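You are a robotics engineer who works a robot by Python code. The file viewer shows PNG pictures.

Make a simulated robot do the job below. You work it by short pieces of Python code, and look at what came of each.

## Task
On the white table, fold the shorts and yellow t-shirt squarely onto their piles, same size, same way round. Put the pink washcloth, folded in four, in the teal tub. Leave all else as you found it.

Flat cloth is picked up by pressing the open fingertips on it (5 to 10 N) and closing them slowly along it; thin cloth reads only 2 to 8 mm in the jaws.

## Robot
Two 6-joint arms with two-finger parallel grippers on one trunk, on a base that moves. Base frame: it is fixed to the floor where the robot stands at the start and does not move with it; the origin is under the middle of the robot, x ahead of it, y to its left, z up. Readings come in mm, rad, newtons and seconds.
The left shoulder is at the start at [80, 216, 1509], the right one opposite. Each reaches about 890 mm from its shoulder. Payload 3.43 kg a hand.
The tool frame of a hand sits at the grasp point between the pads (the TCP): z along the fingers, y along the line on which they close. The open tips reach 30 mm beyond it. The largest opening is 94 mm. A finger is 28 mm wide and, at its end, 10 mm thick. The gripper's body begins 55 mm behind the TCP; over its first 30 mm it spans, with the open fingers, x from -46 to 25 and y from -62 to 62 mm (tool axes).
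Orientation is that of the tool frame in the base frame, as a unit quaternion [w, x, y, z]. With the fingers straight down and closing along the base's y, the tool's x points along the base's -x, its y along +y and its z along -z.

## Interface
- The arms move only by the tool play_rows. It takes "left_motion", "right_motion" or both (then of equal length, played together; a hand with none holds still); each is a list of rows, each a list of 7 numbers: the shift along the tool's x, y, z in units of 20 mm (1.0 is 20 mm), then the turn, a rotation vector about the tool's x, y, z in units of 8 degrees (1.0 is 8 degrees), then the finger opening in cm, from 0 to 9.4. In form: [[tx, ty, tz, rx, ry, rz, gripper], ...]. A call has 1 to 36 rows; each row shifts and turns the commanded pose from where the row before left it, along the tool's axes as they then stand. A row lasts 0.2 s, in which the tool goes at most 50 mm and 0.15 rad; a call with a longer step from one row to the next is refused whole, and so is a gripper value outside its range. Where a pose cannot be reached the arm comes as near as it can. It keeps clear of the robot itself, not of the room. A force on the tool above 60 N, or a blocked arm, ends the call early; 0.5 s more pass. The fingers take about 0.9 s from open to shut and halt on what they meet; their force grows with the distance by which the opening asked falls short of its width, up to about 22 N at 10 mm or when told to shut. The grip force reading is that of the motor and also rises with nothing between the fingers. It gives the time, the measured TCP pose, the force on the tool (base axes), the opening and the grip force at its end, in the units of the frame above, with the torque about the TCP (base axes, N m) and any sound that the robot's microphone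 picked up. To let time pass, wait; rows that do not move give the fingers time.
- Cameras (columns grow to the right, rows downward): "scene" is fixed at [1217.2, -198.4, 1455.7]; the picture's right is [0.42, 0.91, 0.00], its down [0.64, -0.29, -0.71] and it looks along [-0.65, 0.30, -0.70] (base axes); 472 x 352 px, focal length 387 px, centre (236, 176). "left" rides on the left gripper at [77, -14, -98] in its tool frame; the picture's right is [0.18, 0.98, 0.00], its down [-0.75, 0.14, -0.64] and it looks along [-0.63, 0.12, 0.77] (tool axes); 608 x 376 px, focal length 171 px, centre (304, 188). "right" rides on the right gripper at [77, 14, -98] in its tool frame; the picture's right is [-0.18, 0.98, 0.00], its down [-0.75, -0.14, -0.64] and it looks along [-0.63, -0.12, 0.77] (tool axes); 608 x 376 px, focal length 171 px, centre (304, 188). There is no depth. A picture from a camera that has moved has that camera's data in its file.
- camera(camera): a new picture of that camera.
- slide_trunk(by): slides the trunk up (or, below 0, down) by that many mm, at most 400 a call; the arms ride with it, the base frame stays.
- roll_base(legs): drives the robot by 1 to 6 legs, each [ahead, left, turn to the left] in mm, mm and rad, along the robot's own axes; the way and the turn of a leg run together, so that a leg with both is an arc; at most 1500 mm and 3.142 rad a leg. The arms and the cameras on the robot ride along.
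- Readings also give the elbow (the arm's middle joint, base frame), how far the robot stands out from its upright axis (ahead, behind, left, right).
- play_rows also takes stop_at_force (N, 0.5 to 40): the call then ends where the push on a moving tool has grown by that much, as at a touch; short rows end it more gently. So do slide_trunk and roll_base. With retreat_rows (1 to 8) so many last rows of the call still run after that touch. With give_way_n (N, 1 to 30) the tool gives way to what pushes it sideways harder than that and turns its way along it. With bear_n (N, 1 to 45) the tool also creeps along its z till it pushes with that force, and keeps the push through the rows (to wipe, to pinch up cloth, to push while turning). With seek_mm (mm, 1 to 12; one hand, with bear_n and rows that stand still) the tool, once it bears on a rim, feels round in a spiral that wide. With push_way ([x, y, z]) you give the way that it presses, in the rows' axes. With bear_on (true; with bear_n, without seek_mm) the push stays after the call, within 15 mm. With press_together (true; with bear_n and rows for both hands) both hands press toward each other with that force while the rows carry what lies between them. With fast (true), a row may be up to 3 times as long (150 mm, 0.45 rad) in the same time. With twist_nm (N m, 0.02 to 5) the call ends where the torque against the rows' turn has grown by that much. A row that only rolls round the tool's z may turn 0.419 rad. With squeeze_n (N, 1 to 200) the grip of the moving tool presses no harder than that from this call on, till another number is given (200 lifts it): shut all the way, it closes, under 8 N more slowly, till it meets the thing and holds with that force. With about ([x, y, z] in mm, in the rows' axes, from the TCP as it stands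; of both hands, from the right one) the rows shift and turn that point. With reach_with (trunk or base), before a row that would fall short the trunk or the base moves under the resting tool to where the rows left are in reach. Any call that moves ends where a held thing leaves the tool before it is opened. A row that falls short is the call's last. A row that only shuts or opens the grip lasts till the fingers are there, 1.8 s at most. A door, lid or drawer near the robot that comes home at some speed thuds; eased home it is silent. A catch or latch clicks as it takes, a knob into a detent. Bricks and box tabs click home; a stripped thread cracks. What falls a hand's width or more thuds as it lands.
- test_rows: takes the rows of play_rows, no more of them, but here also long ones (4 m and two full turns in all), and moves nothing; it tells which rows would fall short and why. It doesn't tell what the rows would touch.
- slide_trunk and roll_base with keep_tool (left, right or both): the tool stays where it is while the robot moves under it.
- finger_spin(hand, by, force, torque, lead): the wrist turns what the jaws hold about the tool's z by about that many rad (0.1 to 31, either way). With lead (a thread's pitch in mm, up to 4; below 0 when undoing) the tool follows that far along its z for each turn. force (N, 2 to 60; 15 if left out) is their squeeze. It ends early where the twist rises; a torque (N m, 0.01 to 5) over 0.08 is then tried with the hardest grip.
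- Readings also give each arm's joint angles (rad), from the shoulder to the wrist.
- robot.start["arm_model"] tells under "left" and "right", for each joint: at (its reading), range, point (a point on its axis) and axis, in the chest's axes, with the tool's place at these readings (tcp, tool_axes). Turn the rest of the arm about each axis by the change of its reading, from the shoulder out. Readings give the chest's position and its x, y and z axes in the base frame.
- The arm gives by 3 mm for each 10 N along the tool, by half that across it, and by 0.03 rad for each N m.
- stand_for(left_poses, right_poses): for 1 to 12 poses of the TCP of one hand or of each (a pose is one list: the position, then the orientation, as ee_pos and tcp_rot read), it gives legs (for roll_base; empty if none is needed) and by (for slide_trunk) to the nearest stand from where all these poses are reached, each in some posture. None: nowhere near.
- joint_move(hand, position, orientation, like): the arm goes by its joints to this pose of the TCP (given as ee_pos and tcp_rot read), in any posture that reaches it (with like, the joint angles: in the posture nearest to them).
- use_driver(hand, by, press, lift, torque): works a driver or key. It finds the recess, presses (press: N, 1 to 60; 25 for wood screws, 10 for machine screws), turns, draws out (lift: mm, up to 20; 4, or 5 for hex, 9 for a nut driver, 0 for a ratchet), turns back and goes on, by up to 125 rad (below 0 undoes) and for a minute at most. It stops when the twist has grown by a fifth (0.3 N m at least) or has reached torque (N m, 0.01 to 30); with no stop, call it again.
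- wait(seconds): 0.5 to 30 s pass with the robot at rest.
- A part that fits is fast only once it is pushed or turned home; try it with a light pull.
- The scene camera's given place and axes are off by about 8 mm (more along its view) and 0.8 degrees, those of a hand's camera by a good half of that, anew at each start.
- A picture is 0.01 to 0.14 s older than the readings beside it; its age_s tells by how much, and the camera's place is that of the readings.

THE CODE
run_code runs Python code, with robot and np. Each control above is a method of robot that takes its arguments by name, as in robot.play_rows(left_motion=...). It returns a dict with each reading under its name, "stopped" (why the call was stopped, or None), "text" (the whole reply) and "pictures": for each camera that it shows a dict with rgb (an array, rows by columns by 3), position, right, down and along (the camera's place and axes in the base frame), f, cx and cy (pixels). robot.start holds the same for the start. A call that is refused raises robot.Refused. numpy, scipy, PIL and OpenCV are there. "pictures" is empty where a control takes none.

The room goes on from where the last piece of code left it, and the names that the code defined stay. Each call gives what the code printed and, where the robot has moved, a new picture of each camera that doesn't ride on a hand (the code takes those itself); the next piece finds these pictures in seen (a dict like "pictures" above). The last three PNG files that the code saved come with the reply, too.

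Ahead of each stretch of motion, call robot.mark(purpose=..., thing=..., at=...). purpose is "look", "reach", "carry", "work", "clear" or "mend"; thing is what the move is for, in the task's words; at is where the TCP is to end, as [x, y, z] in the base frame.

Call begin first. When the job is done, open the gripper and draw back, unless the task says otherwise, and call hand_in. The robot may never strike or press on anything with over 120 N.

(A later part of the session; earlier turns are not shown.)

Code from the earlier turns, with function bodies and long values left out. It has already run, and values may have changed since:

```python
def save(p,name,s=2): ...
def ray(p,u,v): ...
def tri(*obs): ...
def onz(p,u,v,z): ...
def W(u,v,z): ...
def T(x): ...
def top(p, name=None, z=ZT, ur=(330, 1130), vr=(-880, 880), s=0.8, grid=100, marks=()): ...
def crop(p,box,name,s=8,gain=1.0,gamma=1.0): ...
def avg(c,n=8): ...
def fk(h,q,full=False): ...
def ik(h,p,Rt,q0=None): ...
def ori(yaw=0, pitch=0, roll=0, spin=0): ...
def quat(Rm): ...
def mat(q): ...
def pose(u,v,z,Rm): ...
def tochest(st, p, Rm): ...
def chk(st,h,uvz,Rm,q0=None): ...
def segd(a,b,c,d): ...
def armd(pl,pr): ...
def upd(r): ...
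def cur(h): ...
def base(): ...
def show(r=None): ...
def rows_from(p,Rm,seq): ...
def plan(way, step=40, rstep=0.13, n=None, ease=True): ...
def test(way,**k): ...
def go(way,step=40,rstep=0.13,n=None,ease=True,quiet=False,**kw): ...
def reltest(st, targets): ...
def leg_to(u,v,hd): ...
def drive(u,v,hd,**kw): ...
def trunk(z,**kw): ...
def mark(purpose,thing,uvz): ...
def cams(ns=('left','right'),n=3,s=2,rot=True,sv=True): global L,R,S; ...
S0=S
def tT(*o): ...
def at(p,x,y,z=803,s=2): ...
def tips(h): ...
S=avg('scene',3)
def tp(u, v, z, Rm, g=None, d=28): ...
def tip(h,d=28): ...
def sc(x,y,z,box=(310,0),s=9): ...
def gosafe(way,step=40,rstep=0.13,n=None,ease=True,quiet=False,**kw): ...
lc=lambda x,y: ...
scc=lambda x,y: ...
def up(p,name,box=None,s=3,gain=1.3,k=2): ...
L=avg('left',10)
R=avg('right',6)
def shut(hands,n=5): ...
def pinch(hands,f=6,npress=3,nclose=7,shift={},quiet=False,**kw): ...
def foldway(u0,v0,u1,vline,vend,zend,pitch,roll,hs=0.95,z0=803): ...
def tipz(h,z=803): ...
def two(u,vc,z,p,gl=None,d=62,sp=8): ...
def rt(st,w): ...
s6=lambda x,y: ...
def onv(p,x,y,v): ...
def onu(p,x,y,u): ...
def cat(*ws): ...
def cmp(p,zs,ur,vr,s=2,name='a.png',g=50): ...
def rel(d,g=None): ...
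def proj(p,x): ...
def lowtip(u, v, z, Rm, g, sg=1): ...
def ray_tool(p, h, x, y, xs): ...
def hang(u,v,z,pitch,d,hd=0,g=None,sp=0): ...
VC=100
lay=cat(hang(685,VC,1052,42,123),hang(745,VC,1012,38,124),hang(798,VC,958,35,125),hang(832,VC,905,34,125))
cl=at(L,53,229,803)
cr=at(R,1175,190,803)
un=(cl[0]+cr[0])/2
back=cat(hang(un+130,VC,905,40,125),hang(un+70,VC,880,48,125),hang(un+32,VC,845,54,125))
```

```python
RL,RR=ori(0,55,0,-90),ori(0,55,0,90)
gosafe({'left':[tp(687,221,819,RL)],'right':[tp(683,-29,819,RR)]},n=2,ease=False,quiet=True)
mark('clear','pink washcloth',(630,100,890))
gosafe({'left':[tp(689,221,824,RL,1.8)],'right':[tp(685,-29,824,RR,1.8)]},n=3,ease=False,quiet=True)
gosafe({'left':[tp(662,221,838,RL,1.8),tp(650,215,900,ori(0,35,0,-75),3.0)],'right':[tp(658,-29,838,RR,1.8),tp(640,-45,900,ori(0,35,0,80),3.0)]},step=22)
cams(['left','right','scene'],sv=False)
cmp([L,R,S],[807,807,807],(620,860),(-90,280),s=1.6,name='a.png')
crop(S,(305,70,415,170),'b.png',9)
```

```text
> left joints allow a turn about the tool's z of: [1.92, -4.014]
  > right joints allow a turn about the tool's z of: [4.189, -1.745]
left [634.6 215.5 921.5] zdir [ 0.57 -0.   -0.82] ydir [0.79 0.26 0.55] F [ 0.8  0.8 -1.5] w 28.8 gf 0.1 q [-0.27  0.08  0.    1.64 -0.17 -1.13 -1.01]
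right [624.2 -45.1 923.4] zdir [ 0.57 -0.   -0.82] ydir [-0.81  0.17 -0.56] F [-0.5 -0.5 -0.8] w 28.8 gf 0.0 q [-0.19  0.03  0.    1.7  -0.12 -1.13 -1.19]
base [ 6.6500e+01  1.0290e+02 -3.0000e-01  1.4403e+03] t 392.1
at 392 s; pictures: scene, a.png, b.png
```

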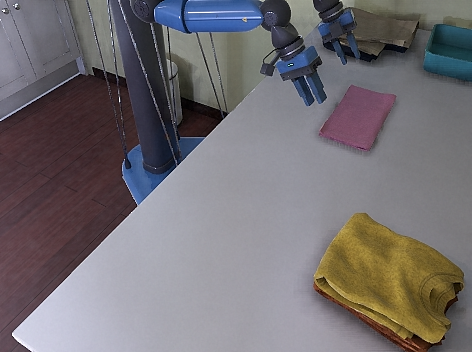

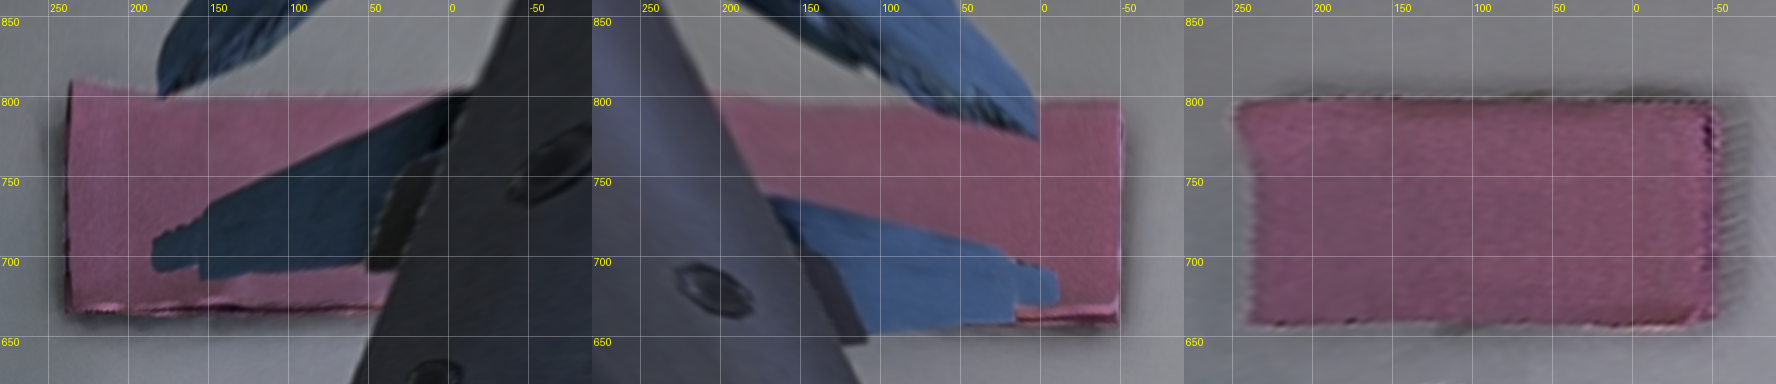

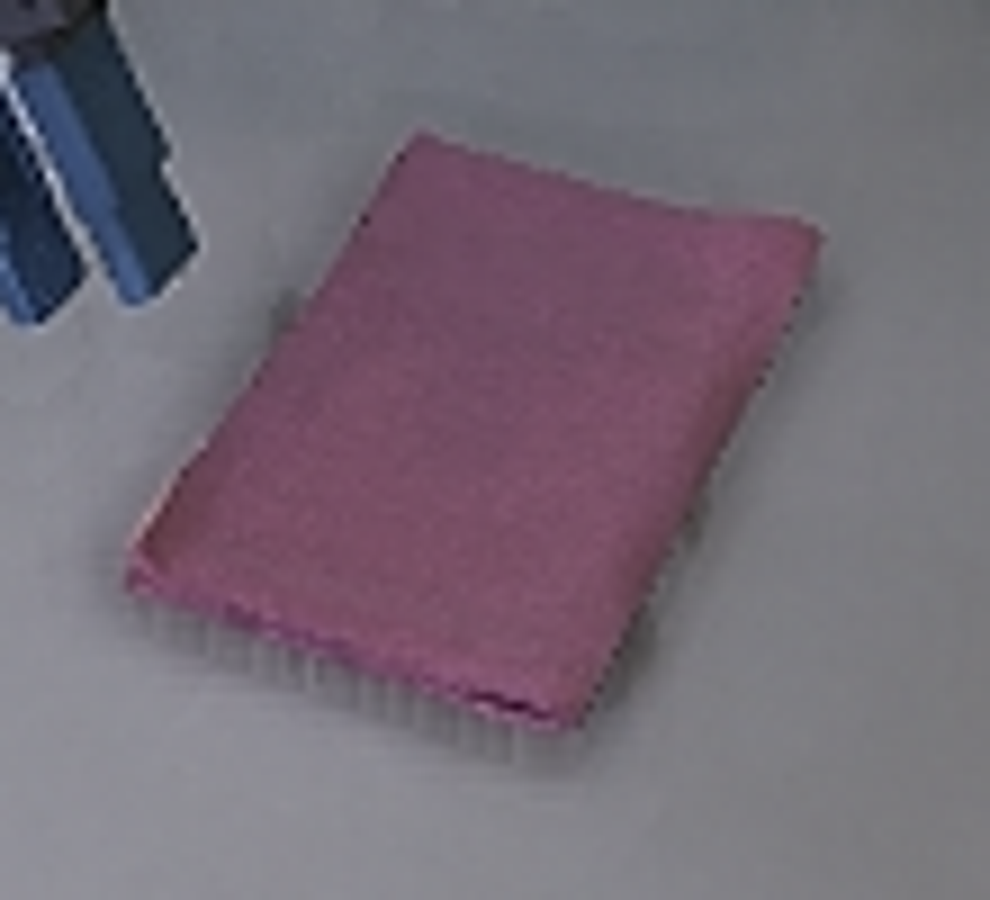

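```python
R0v=ori(0,0,0,0)
pw={'left':[tp(732,94,870,R0v),tp(732,94,803,R0v),tp(732,94,850,R0v)]}
tw_hi={'left':[tp(750,150,1000,ori(0,5,0,0)),tp(850,330,1030,ori(0,5,0,0)),tp(912,470,1020,ori(0,5,0,0)),tp(912,520,950,ori(0,5,-10,0))]}
tw_lo={'left':[tp(912,520,900,ori(0,4,-10,0)),tp(912,590,820,ori(0,4,-22,0))]}
for v in (250,300,340):
    for ch in (1340,1380):
        print(v,ch,rt((235,v,0,ch),pw)[:90],'|',rt((235,v,0,ch),tw_lo)[:90])
    print(v,'hi',rt((235,v,0,1505),tw_hi)[:130])
crop(S,(400,10,472,95),'a.png',11,1.3)
```

```text
250 1340 left hand would fall short: row 1, 2, 3 (row 1: the arm would meet the other arm; short by | left hand would fall short: row 2 (row 2: the arm is stretched; short by 6.0 mm and 0.017 
250 1380 left hand would fall short: row 1, 2, 3 (row 1: the arm would meet the other arm; short by | left hand would fall short: row 2 (row 2: the arm is stretched; short by 31.0 mm and 0.052
250 hi left hand would fall short: row 1, 2 (row 1: the arm would meet the other arm; short by 47.0 mm and 0.279 rad; another posture of 
300 1340 left hand would fall short: row 1, 2, 3 (row 1: the arm would meet the other arm; short by | every row is in reach
300 1380 left hand would fall short: row 1, 2, 3 (row 1: the arm would meet the other arm; short by | left hand would fall short: row 2 (row 2: the arm is stretched; short by 13.0 mm and 0.017
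300 hi left hand would fall short: row 1, 2 (row 1: the arm would meet the other arm; short by 96.0 mm and 0.489 rad; another posture of 
340 1340 left hand would fall short: row 1, 2, 3 (row 1: the arm would meet the other arm; short by | every row is in reach
340 1380 left hand would fall short: row 1, 2, 3 (row 1: the arm would meet the other arm; short by | every row is in reach
340 hi left hand would fall short: row 1, 2 (row 1: the arm would meet the other arm; short by 136.0 mm and 0.611 rad; another posture of
at 392 s; pictures: scene, a.png
```

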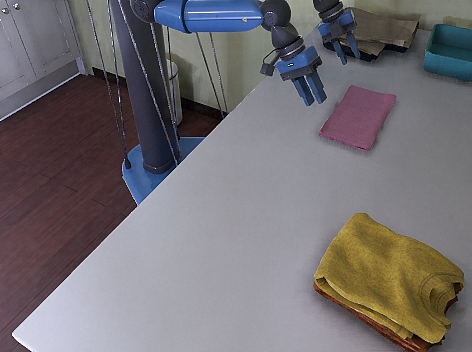

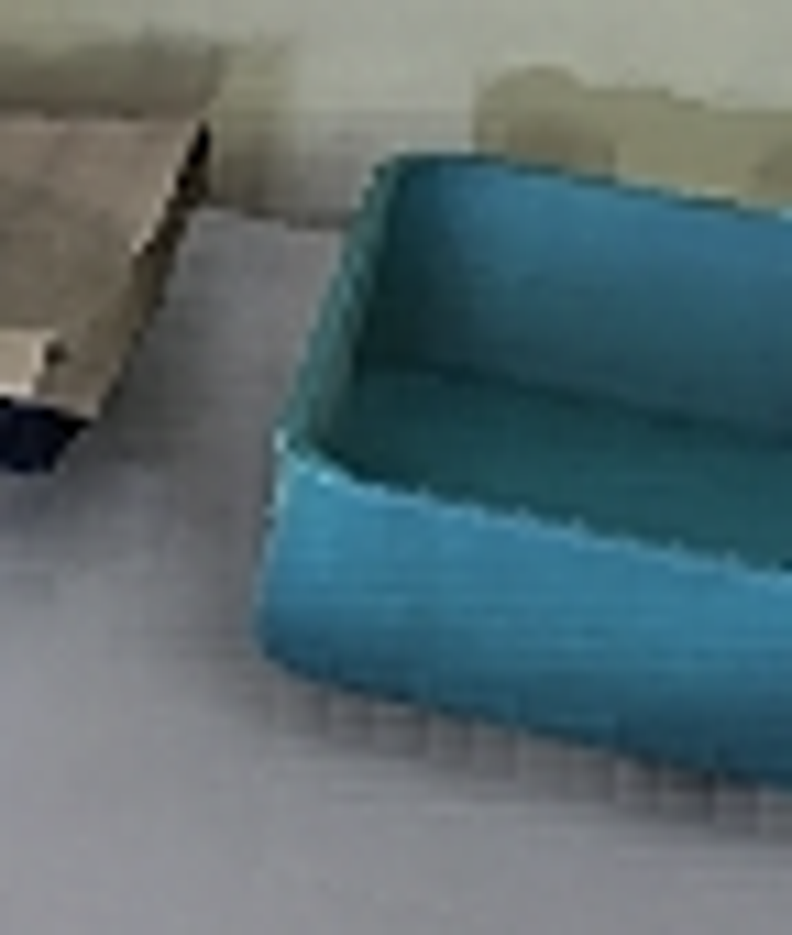

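```python
RP=ori(0,35,10,90)
def withpark(st,w):
    n=len(w['left']);p=((st[0]+430,st[1]-450,st[3]-400),RP,None)
    return {'left':[(( st[0]+560,st[1]+150,st[3]-480),ori(0,25,0,-40),None)]+w['left'],'right':[p]*(n+1)}
for v in (300,340):
    for ch in (1340,1380):
        st=(235,v,0,ch);print(v,ch,rt(st,withpark(st,pw))[:130],'|',rt(st,withpark(st,tw_lo))[:90])
    st=(235,v,0,1505);print(v,'hi',rt(st,withpark(st,tw_hi))[:130])
```

```text
300 1340 every row is in reach | every row is in reach
300 1380 every row is in reach | left hand would fall short: row 3 (row 3: the arm is stretched; short by 13.0 mm and 0.017
300 hi every row is in reach
340 1340 left hand would fall short: row 3 (row 3: the arm is stretched; short by 15.0 mm and 0.0 rad; another posture of the arm reaches t | every row is in reach
340 1380 left hand would fall short: row 3, 4 (row 3: the arm is stretched; short by 55.0 mm and 0.0 rad; the last pose is in reach with th | every row is in reach
340 hi every row is in reach
at 392 s; pictures: scene
```

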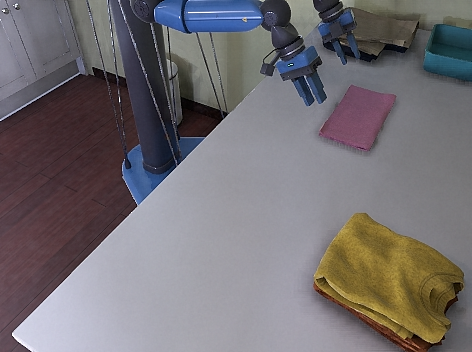

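```python
mark('reach','pink washcloth',(732,94,836))
gosafe({'left':[tp(612,94,870,R0v,7.0)],'right':[tp(560,-230,930,ori(0,30,15,90),4.0)]},step=35,quiet=True)
drive(186,103,0)
print(tip('left'))
cams(['left','right','scene'])
```

```text
left [732.5  97.  897.9] zdir [ 0.  0. -1.] ydir [-0.01  1.    0.  ] F [1.6 0.8 0.6] w 68.8 gf 0.2 q [-0.45  0.47  0.    1.13 -0.   -1.59  0.45]
right [ 669.3 -234.6  951.9] zdir [ 0.48  0.26 -0.84] ydir [-0.87 -0.   -0.5 ] F [-0.2  0.3  0.7] w 38.4 gf 0.1 q [ 0.52 -0.01  0.    1.84  0.49 -1.51 -2.12]
base [1.8790e+02 1.0270e+02 1.0000e-01 1.4403e+03] t 397.4
[732.6  97.  869.9]
at 397 s; pictures: scene, left.png, right.png, scene.png
```

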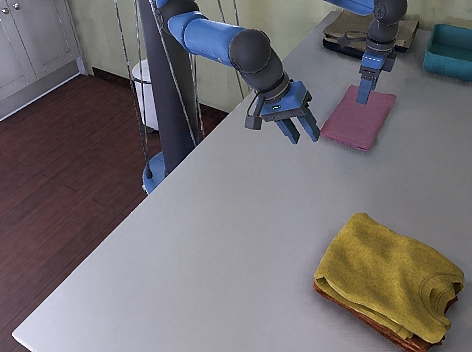

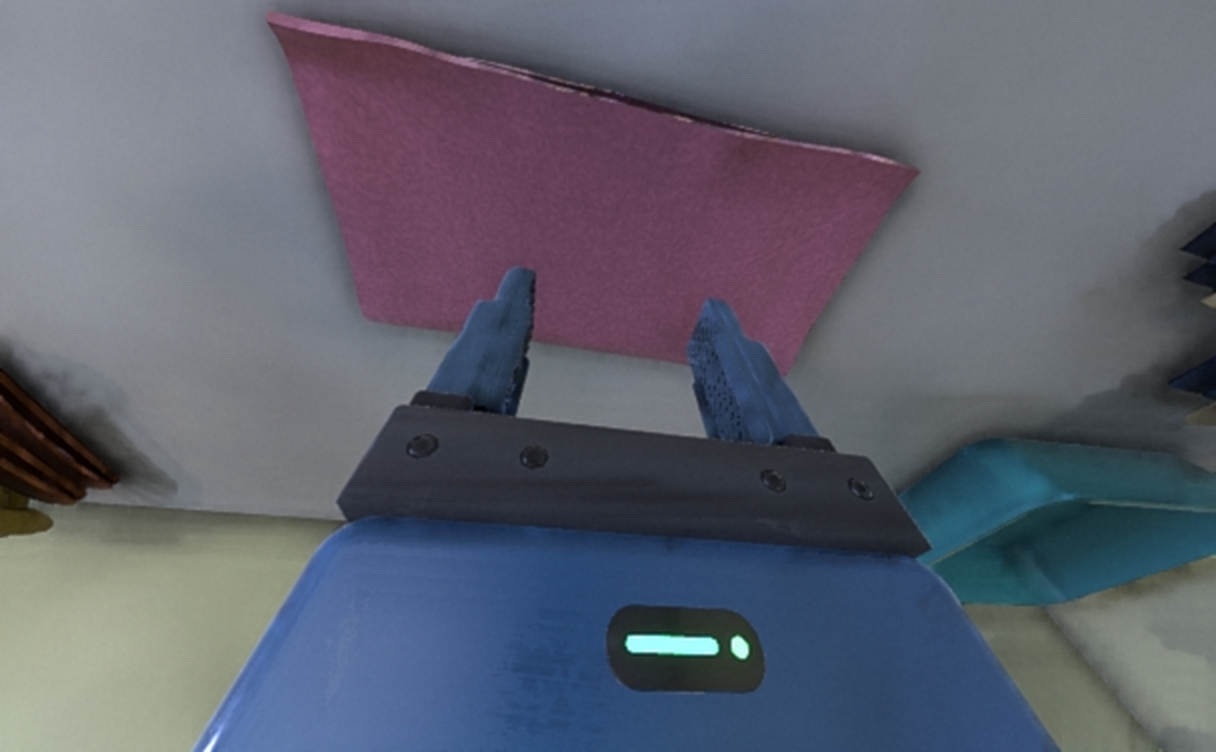

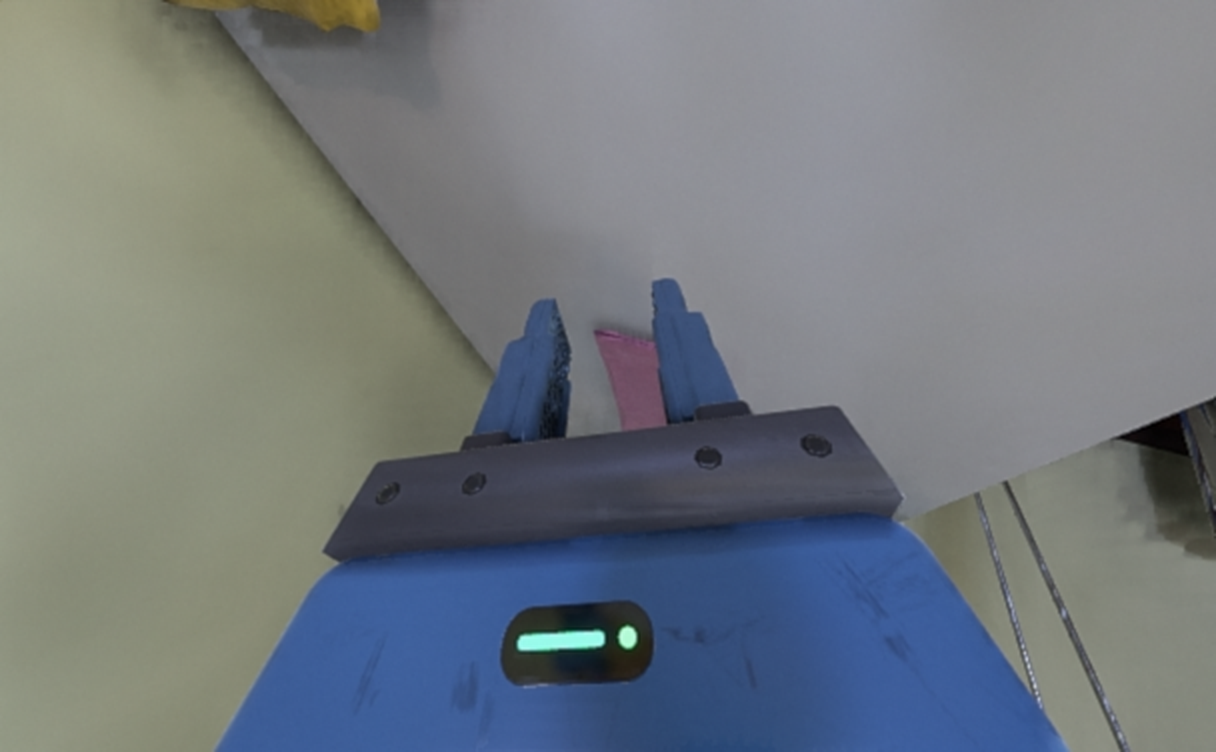

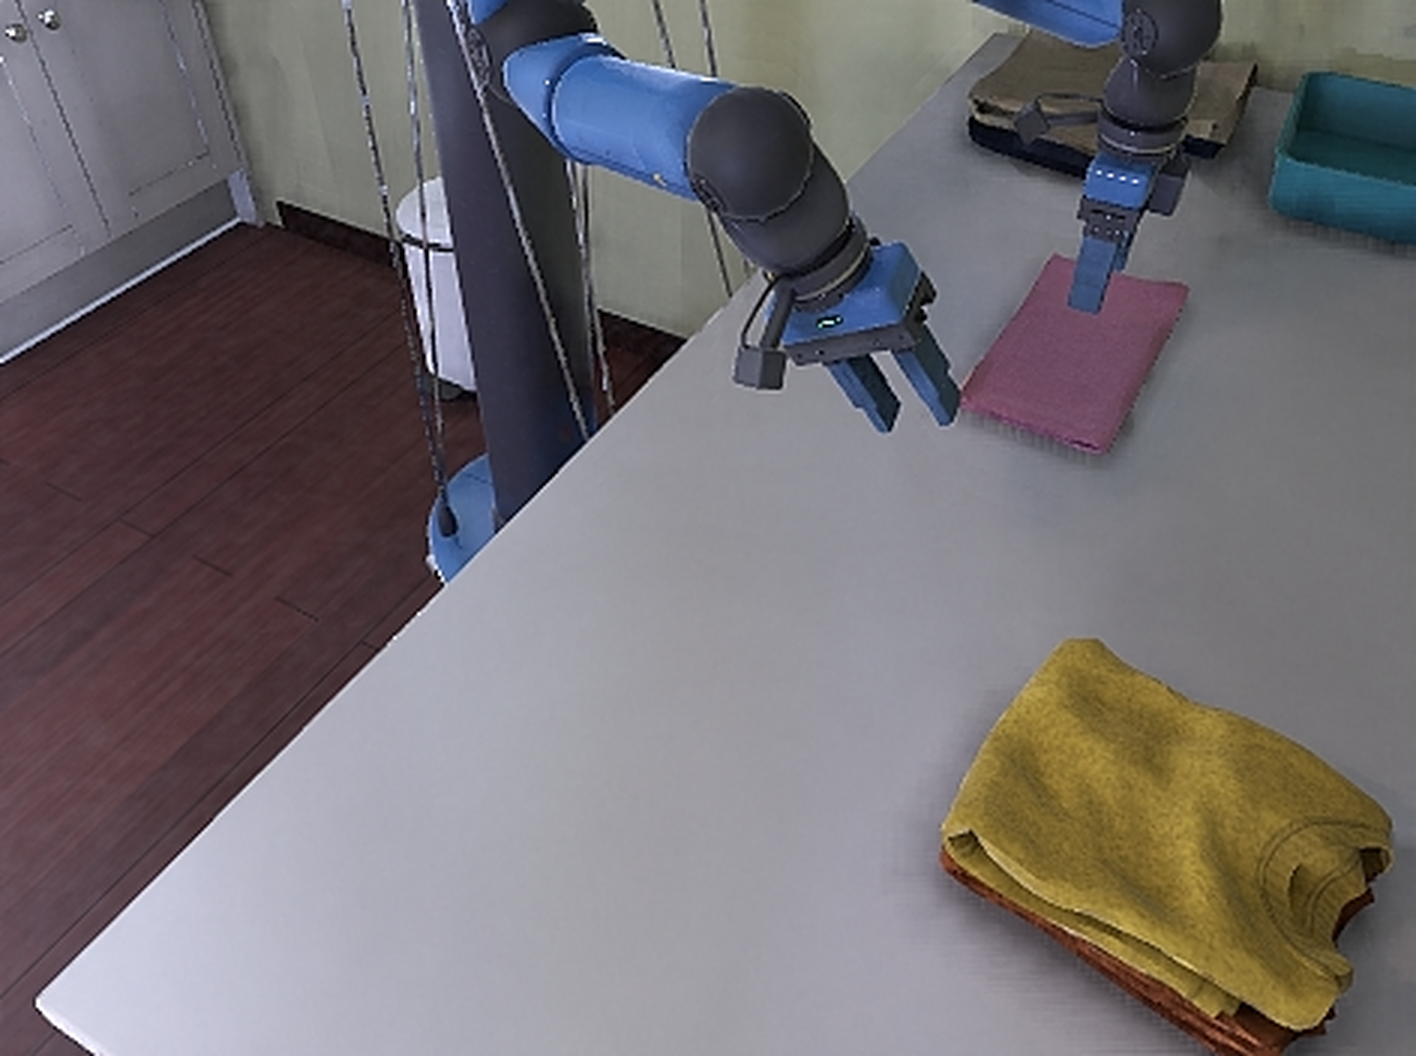

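```python
cs=np.array([at(L,269,24,807),at(L,918,172,807),at(L,790,377,807),at(L,364,318,807)]);print(cs,cs.mean(0))
cc=cs.mean(0);ax=(cs[1]+cs[2]-cs[0]-cs[3])[:2];yw=-np.degrees(np.arctan2(ax[0],ax[1]));print(yw,np.linalg.norm(ax)/2)
Rc_=ori(yw,0,0,0)
gosafe({'left':[tp(cc[0],cc[1]-2,812,Rc_,6.6)]},step=18,quiet=True)
mark('work','pink washcloth',(cc[0],cc[1]-2,832))
pinch(['left'],f=8,npress=3,nclose=9)
cams(['left','scene'],sv=False)
crop(L,(100,20,520,230),'a.png',3,1.5);crop(S,(305,60,415,170),'b.png',9)
```

```text
[[662.7 -49.9 807. ]
 [658.2 232.8 807. ]
 [787.4 240.5 807. ]
 [794.2 -47.8 807. ]] [725.625  93.9   807.   ]
1.133726457757514 285.55590083204373
  > left joints allow a turn about the tool's z of: [3.491, -2.443]
left [725.3  91.2 836.8] zdir [ 0.01  0.   -1.  ] ydir [-0.02  1.    0.  ] F [2.6 1.4 8.3] w 10.0 gf 20.6 q [-0.46  0.51  0.    0.86 -0.   -1.36  0.48]
right [ 667.3 -234.4  953. ] zdir [ 0.48  0.26 -0.84] ydir [-0.87 -0.   -0.5 ] F [0.5 0.  0.4] w 38.4 gf 0.1 q [ 0.52 -0.01  0.    1.84  0.49 -1.51 -2.12]
base [1.8480e+02 1.0290e+02 1.0000e-01 1.4403e+03] t 403.7
at 404 s; pictures: scene, a.png, b.png
```

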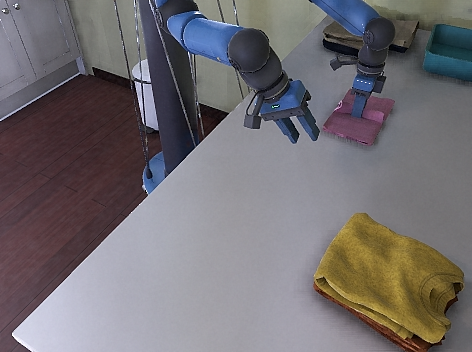

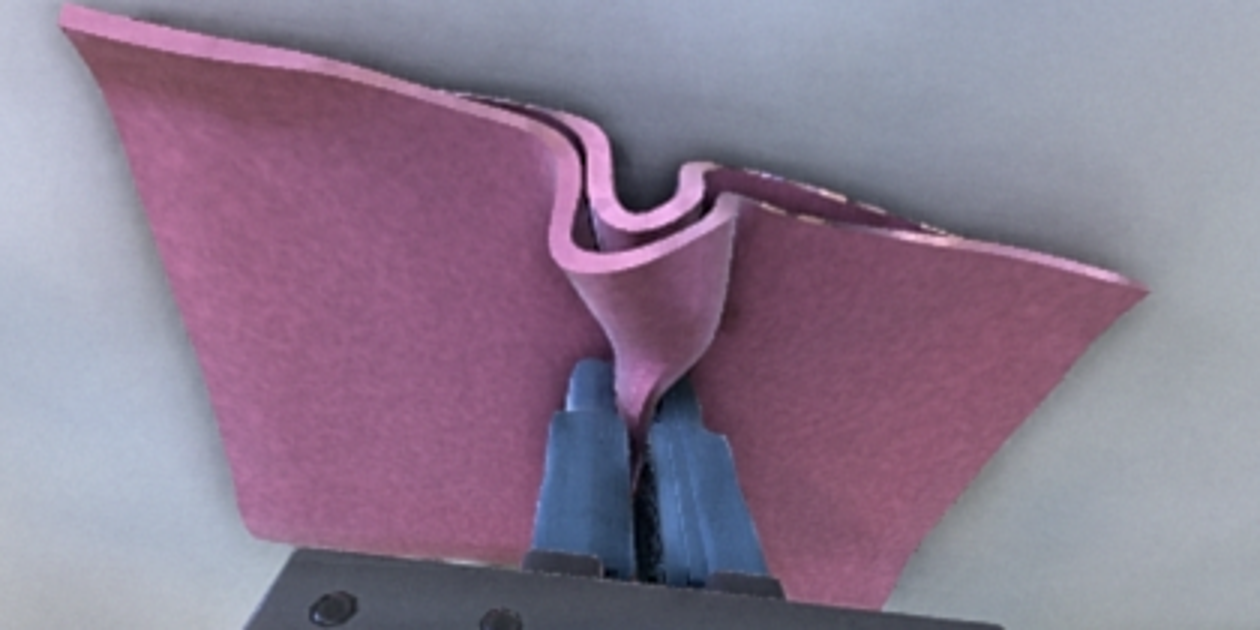

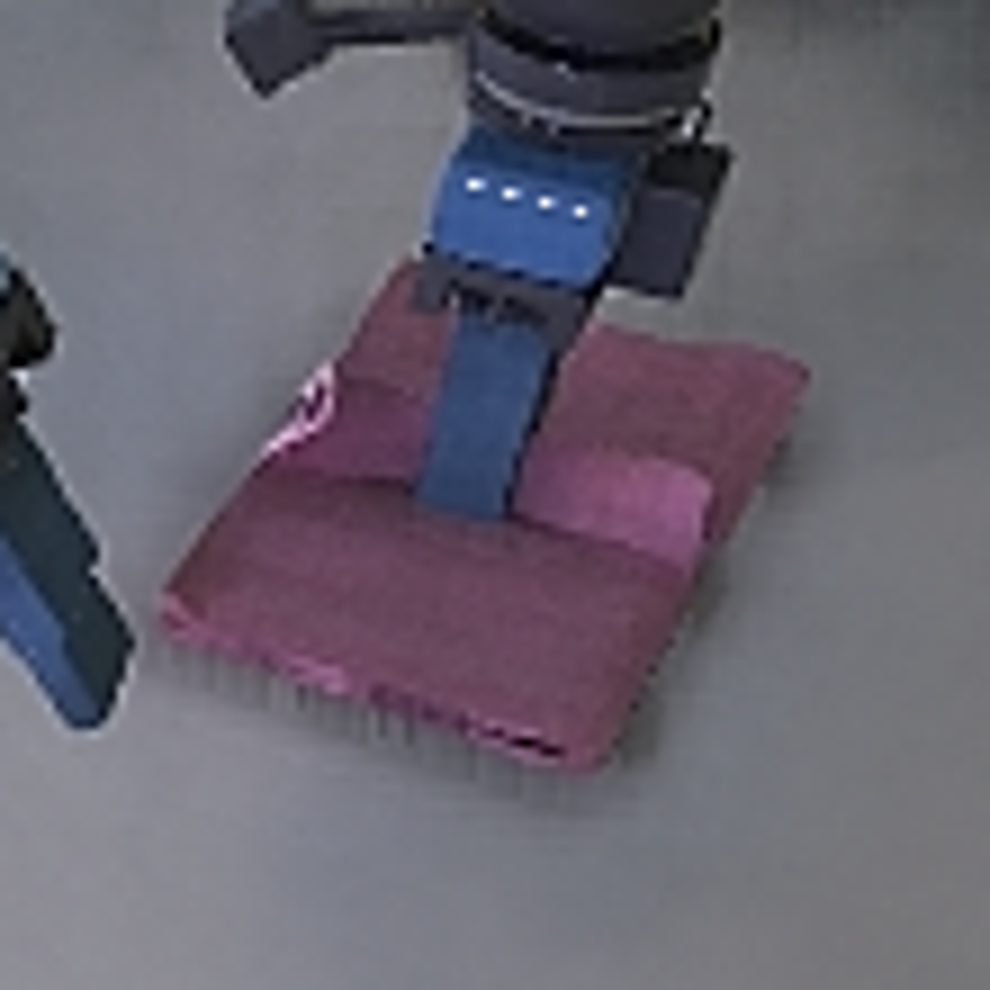

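```python
wl={'left':[tp(728,92,880,ori(0,0,0,0)),tp(745,96,965,ori(0,2,0,0))]}
print(robot.test_rows(**plan(wl,step=18))['text'][:300])
mark('work','pink washcloth',(745,96,993))
gosafe(wl,step=18)
cams(['left','right','scene'],sv=False)
crop(L,(100,20,520,230),'a.png',3,1.5);crop(S,(305,20,425,150),'b.png',8);crop(R,(200,100,420,230),'c.png',5,1.2)
```

```text
every row is in reach
  > left joints allow a turn about the tool's z of: [3.316, -2.443]
left [743.8  97.2 989.1] zdir [ 0.03 -0.01 -1.  ] ydir [ 0.    1.   -0.01] F [ 1.6 -1.7 -0.4] w 9.6 gf 20.4 q [-0.44  0.5   0.    1.36 -0.01 -1.83  0.44]
right [ 668.1 -234.7  952.6] zdir [ 0.48  0.26 -0.84] ydir [-0.87 -0.   -0.5 ] F [ 0.5  0.2 -0.4] w 38.4 gf 0.1 q [ 0.52 -0.01  0.    1.84  0.48 -1.51 -2.12]
base [1.8610e+02 1.0250e+02 1.0000e-01 1.4403e+03] t 406.7
at 408 s; pictures: scene, a.png, b.png, c.png
```

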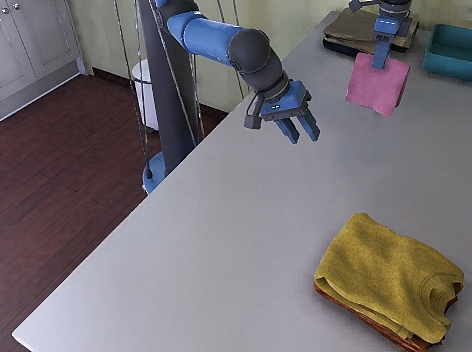

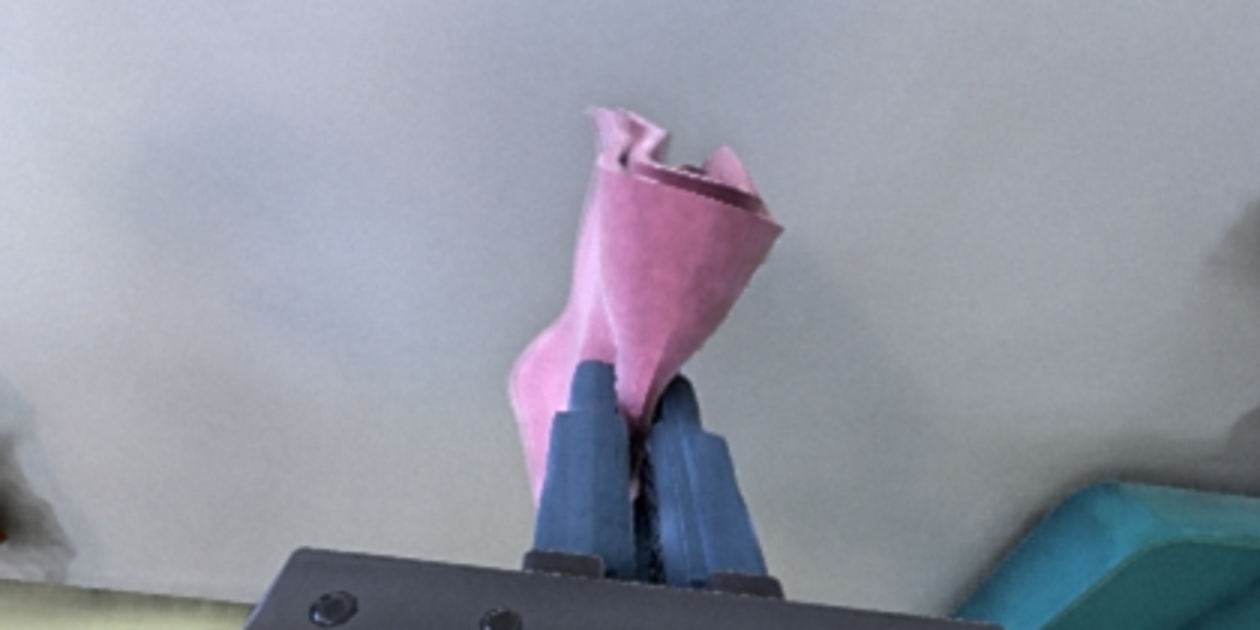

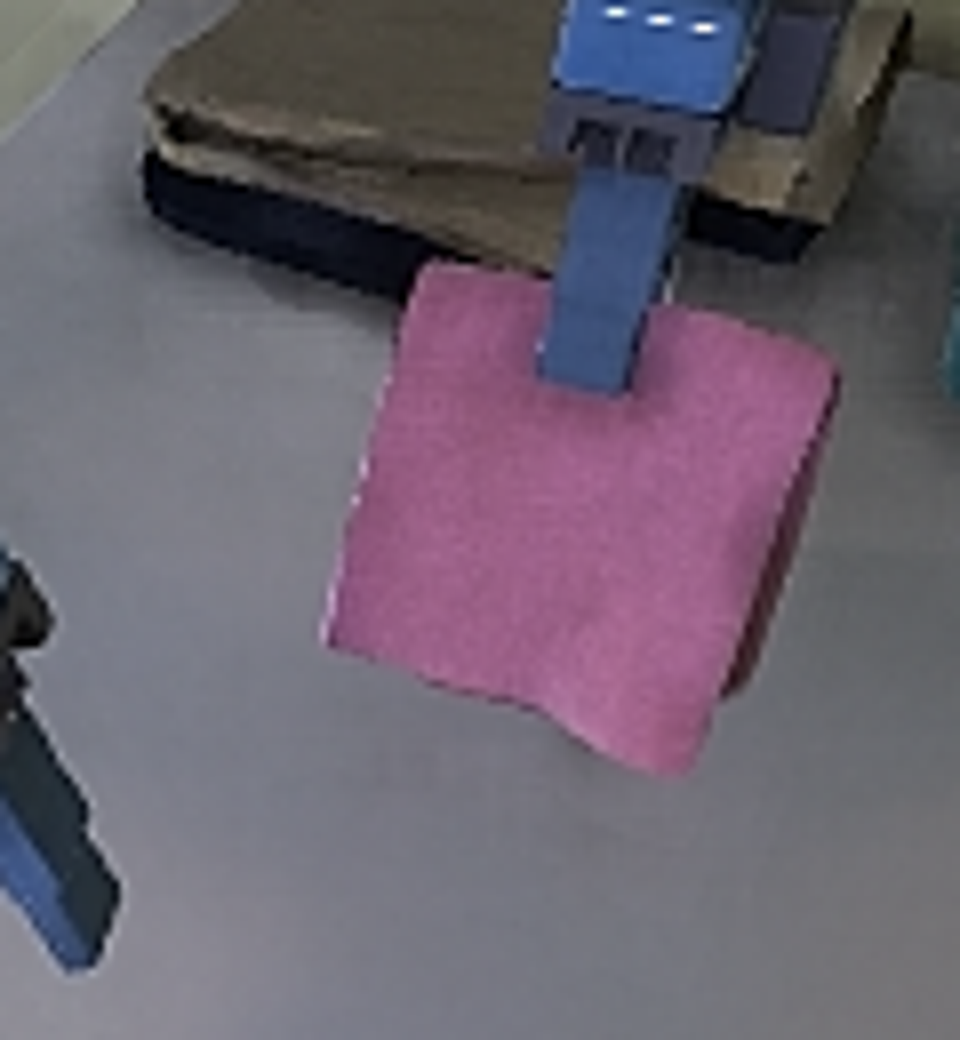

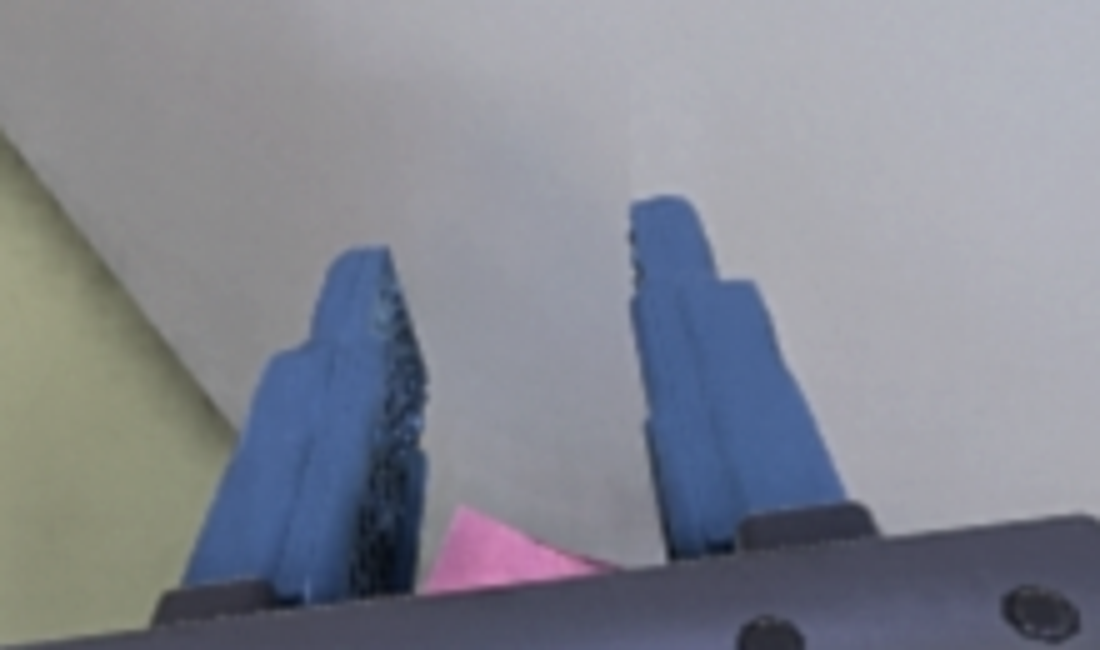

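```python
mark('carry','pink washcloth',(795,375,1050))
trunk(1500)
drive(235,380,0)
print(tip('left'))
cams(['left','right','scene'],n=5)
```

```text
left [ 743.1   96.9 1047.7] zdir [ 0.03 -0.01 -1.  ] ydir [ 0.    1.   -0.01] F [1.7 0.6 0.9] w 9.6 gf 19.6 q [-0.44  0.5   0.    1.36 -0.01 -1.83  0.44]
right [ 667.7 -234.4 1011.4] zdir [ 0.48  0.26 -0.84] ydir [-0.87 -0.   -0.5 ] F [ 0.4 -0.3  0.5] w 38.4 gf 0.1 q [ 0.52 -0.01  0.    1.84  0.49 -1.51 -2.12]
base [1.8610e+02 1.0260e+02 1.0000e-01 1.5003e+03] t 409.5
left [ 791.9  381.4 1048.4] zdir [ 0.03 -0.01 -1.  ] ydir [-0.    1.   -0.01] F [ 0.4 -0.7 -0.7] w 9.6 gf 20.1 q [-0.44  0.5   0.    1.36 -0.01 -1.83  0.44]
right [ 717.6   49.7 1012.5] zdir [ 0.48  0.26 -0.84] ydir [-0.87 -0.01 -0.5 ] F [ 0.7 -0.1 -0.2] w 38.4 gf 0.1 q [ 0.52 -0.01  0.    1.84  0.48 -1.51 -2.12]
base [2.3470e+02 3.8570e+02 3.0000e-01 1.5003e+03] t 412.2
[ 792.7  381.2 1020.4]
at 414 s; pictures: scene, left.png, right.png, scene.png
```

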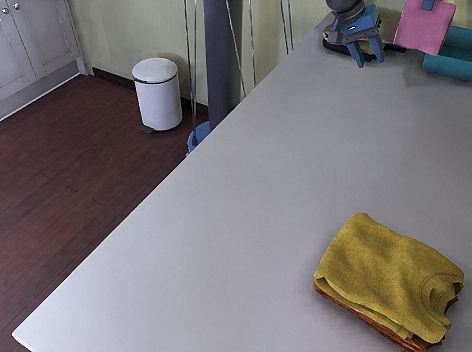

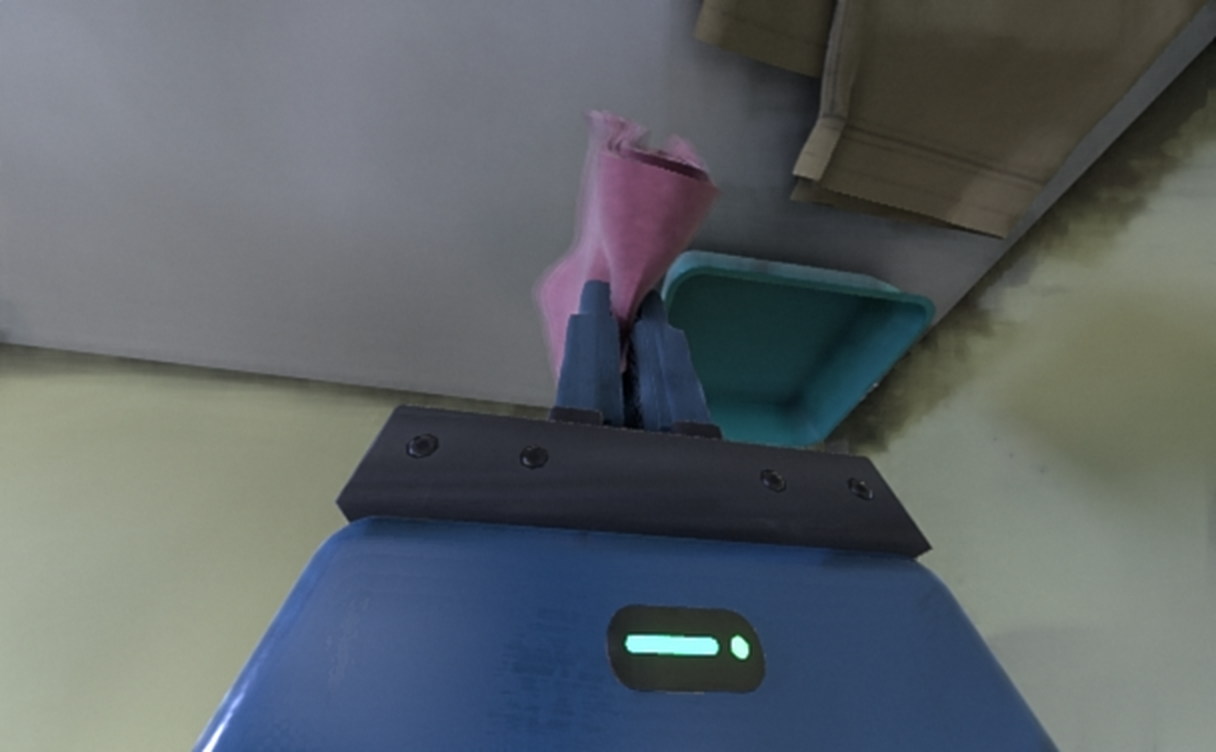

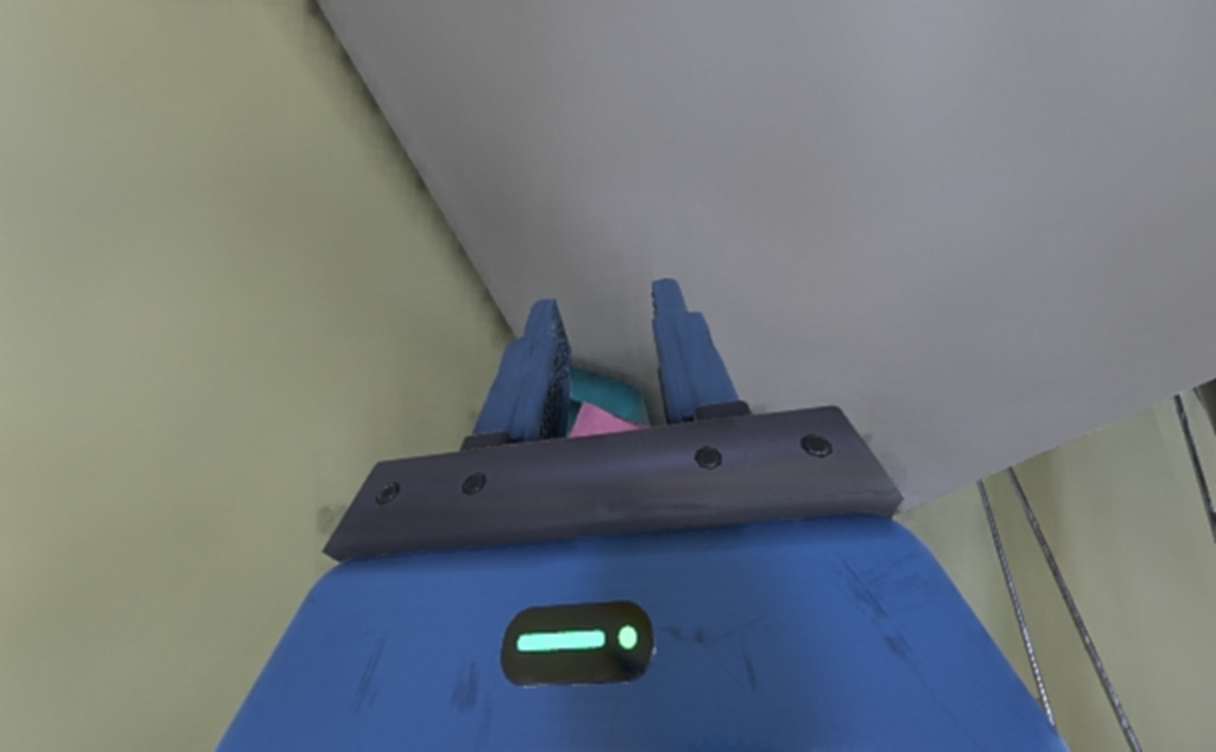

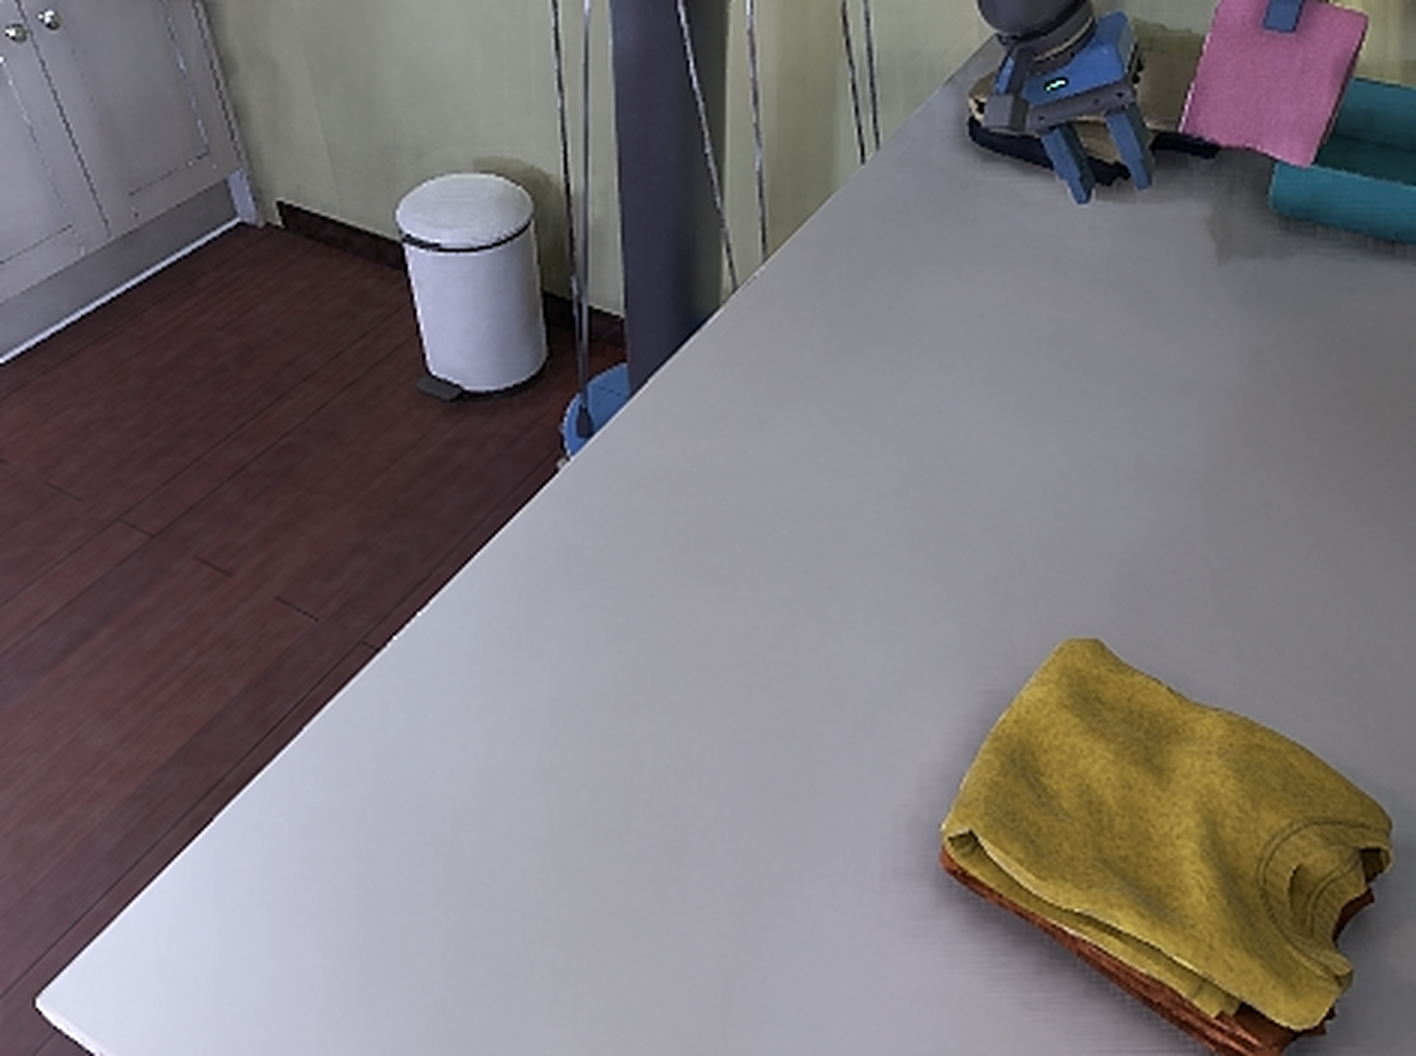

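```python
def br(p,g=1.8):
    q=dict(p);q['rgb']=np.clip(p['rgb'].astype(float)*g,0,255).astype(np.uint8);return q
cmp([br(L),br(S0,1.4),br(L),br(S0,1.4)],[860,860,875,875],(780,1080),(400,740),s=1.4,name='a.png')
cmp([br(L),br(S0,1.4)],[801,801],(780,1080),(400,760),s=2,name='b.png')
crop(L,(320,110,480,235),'c.png',7,1.9)
```

```text
at 414 s; pictures: a.png, b.png, c.png
```

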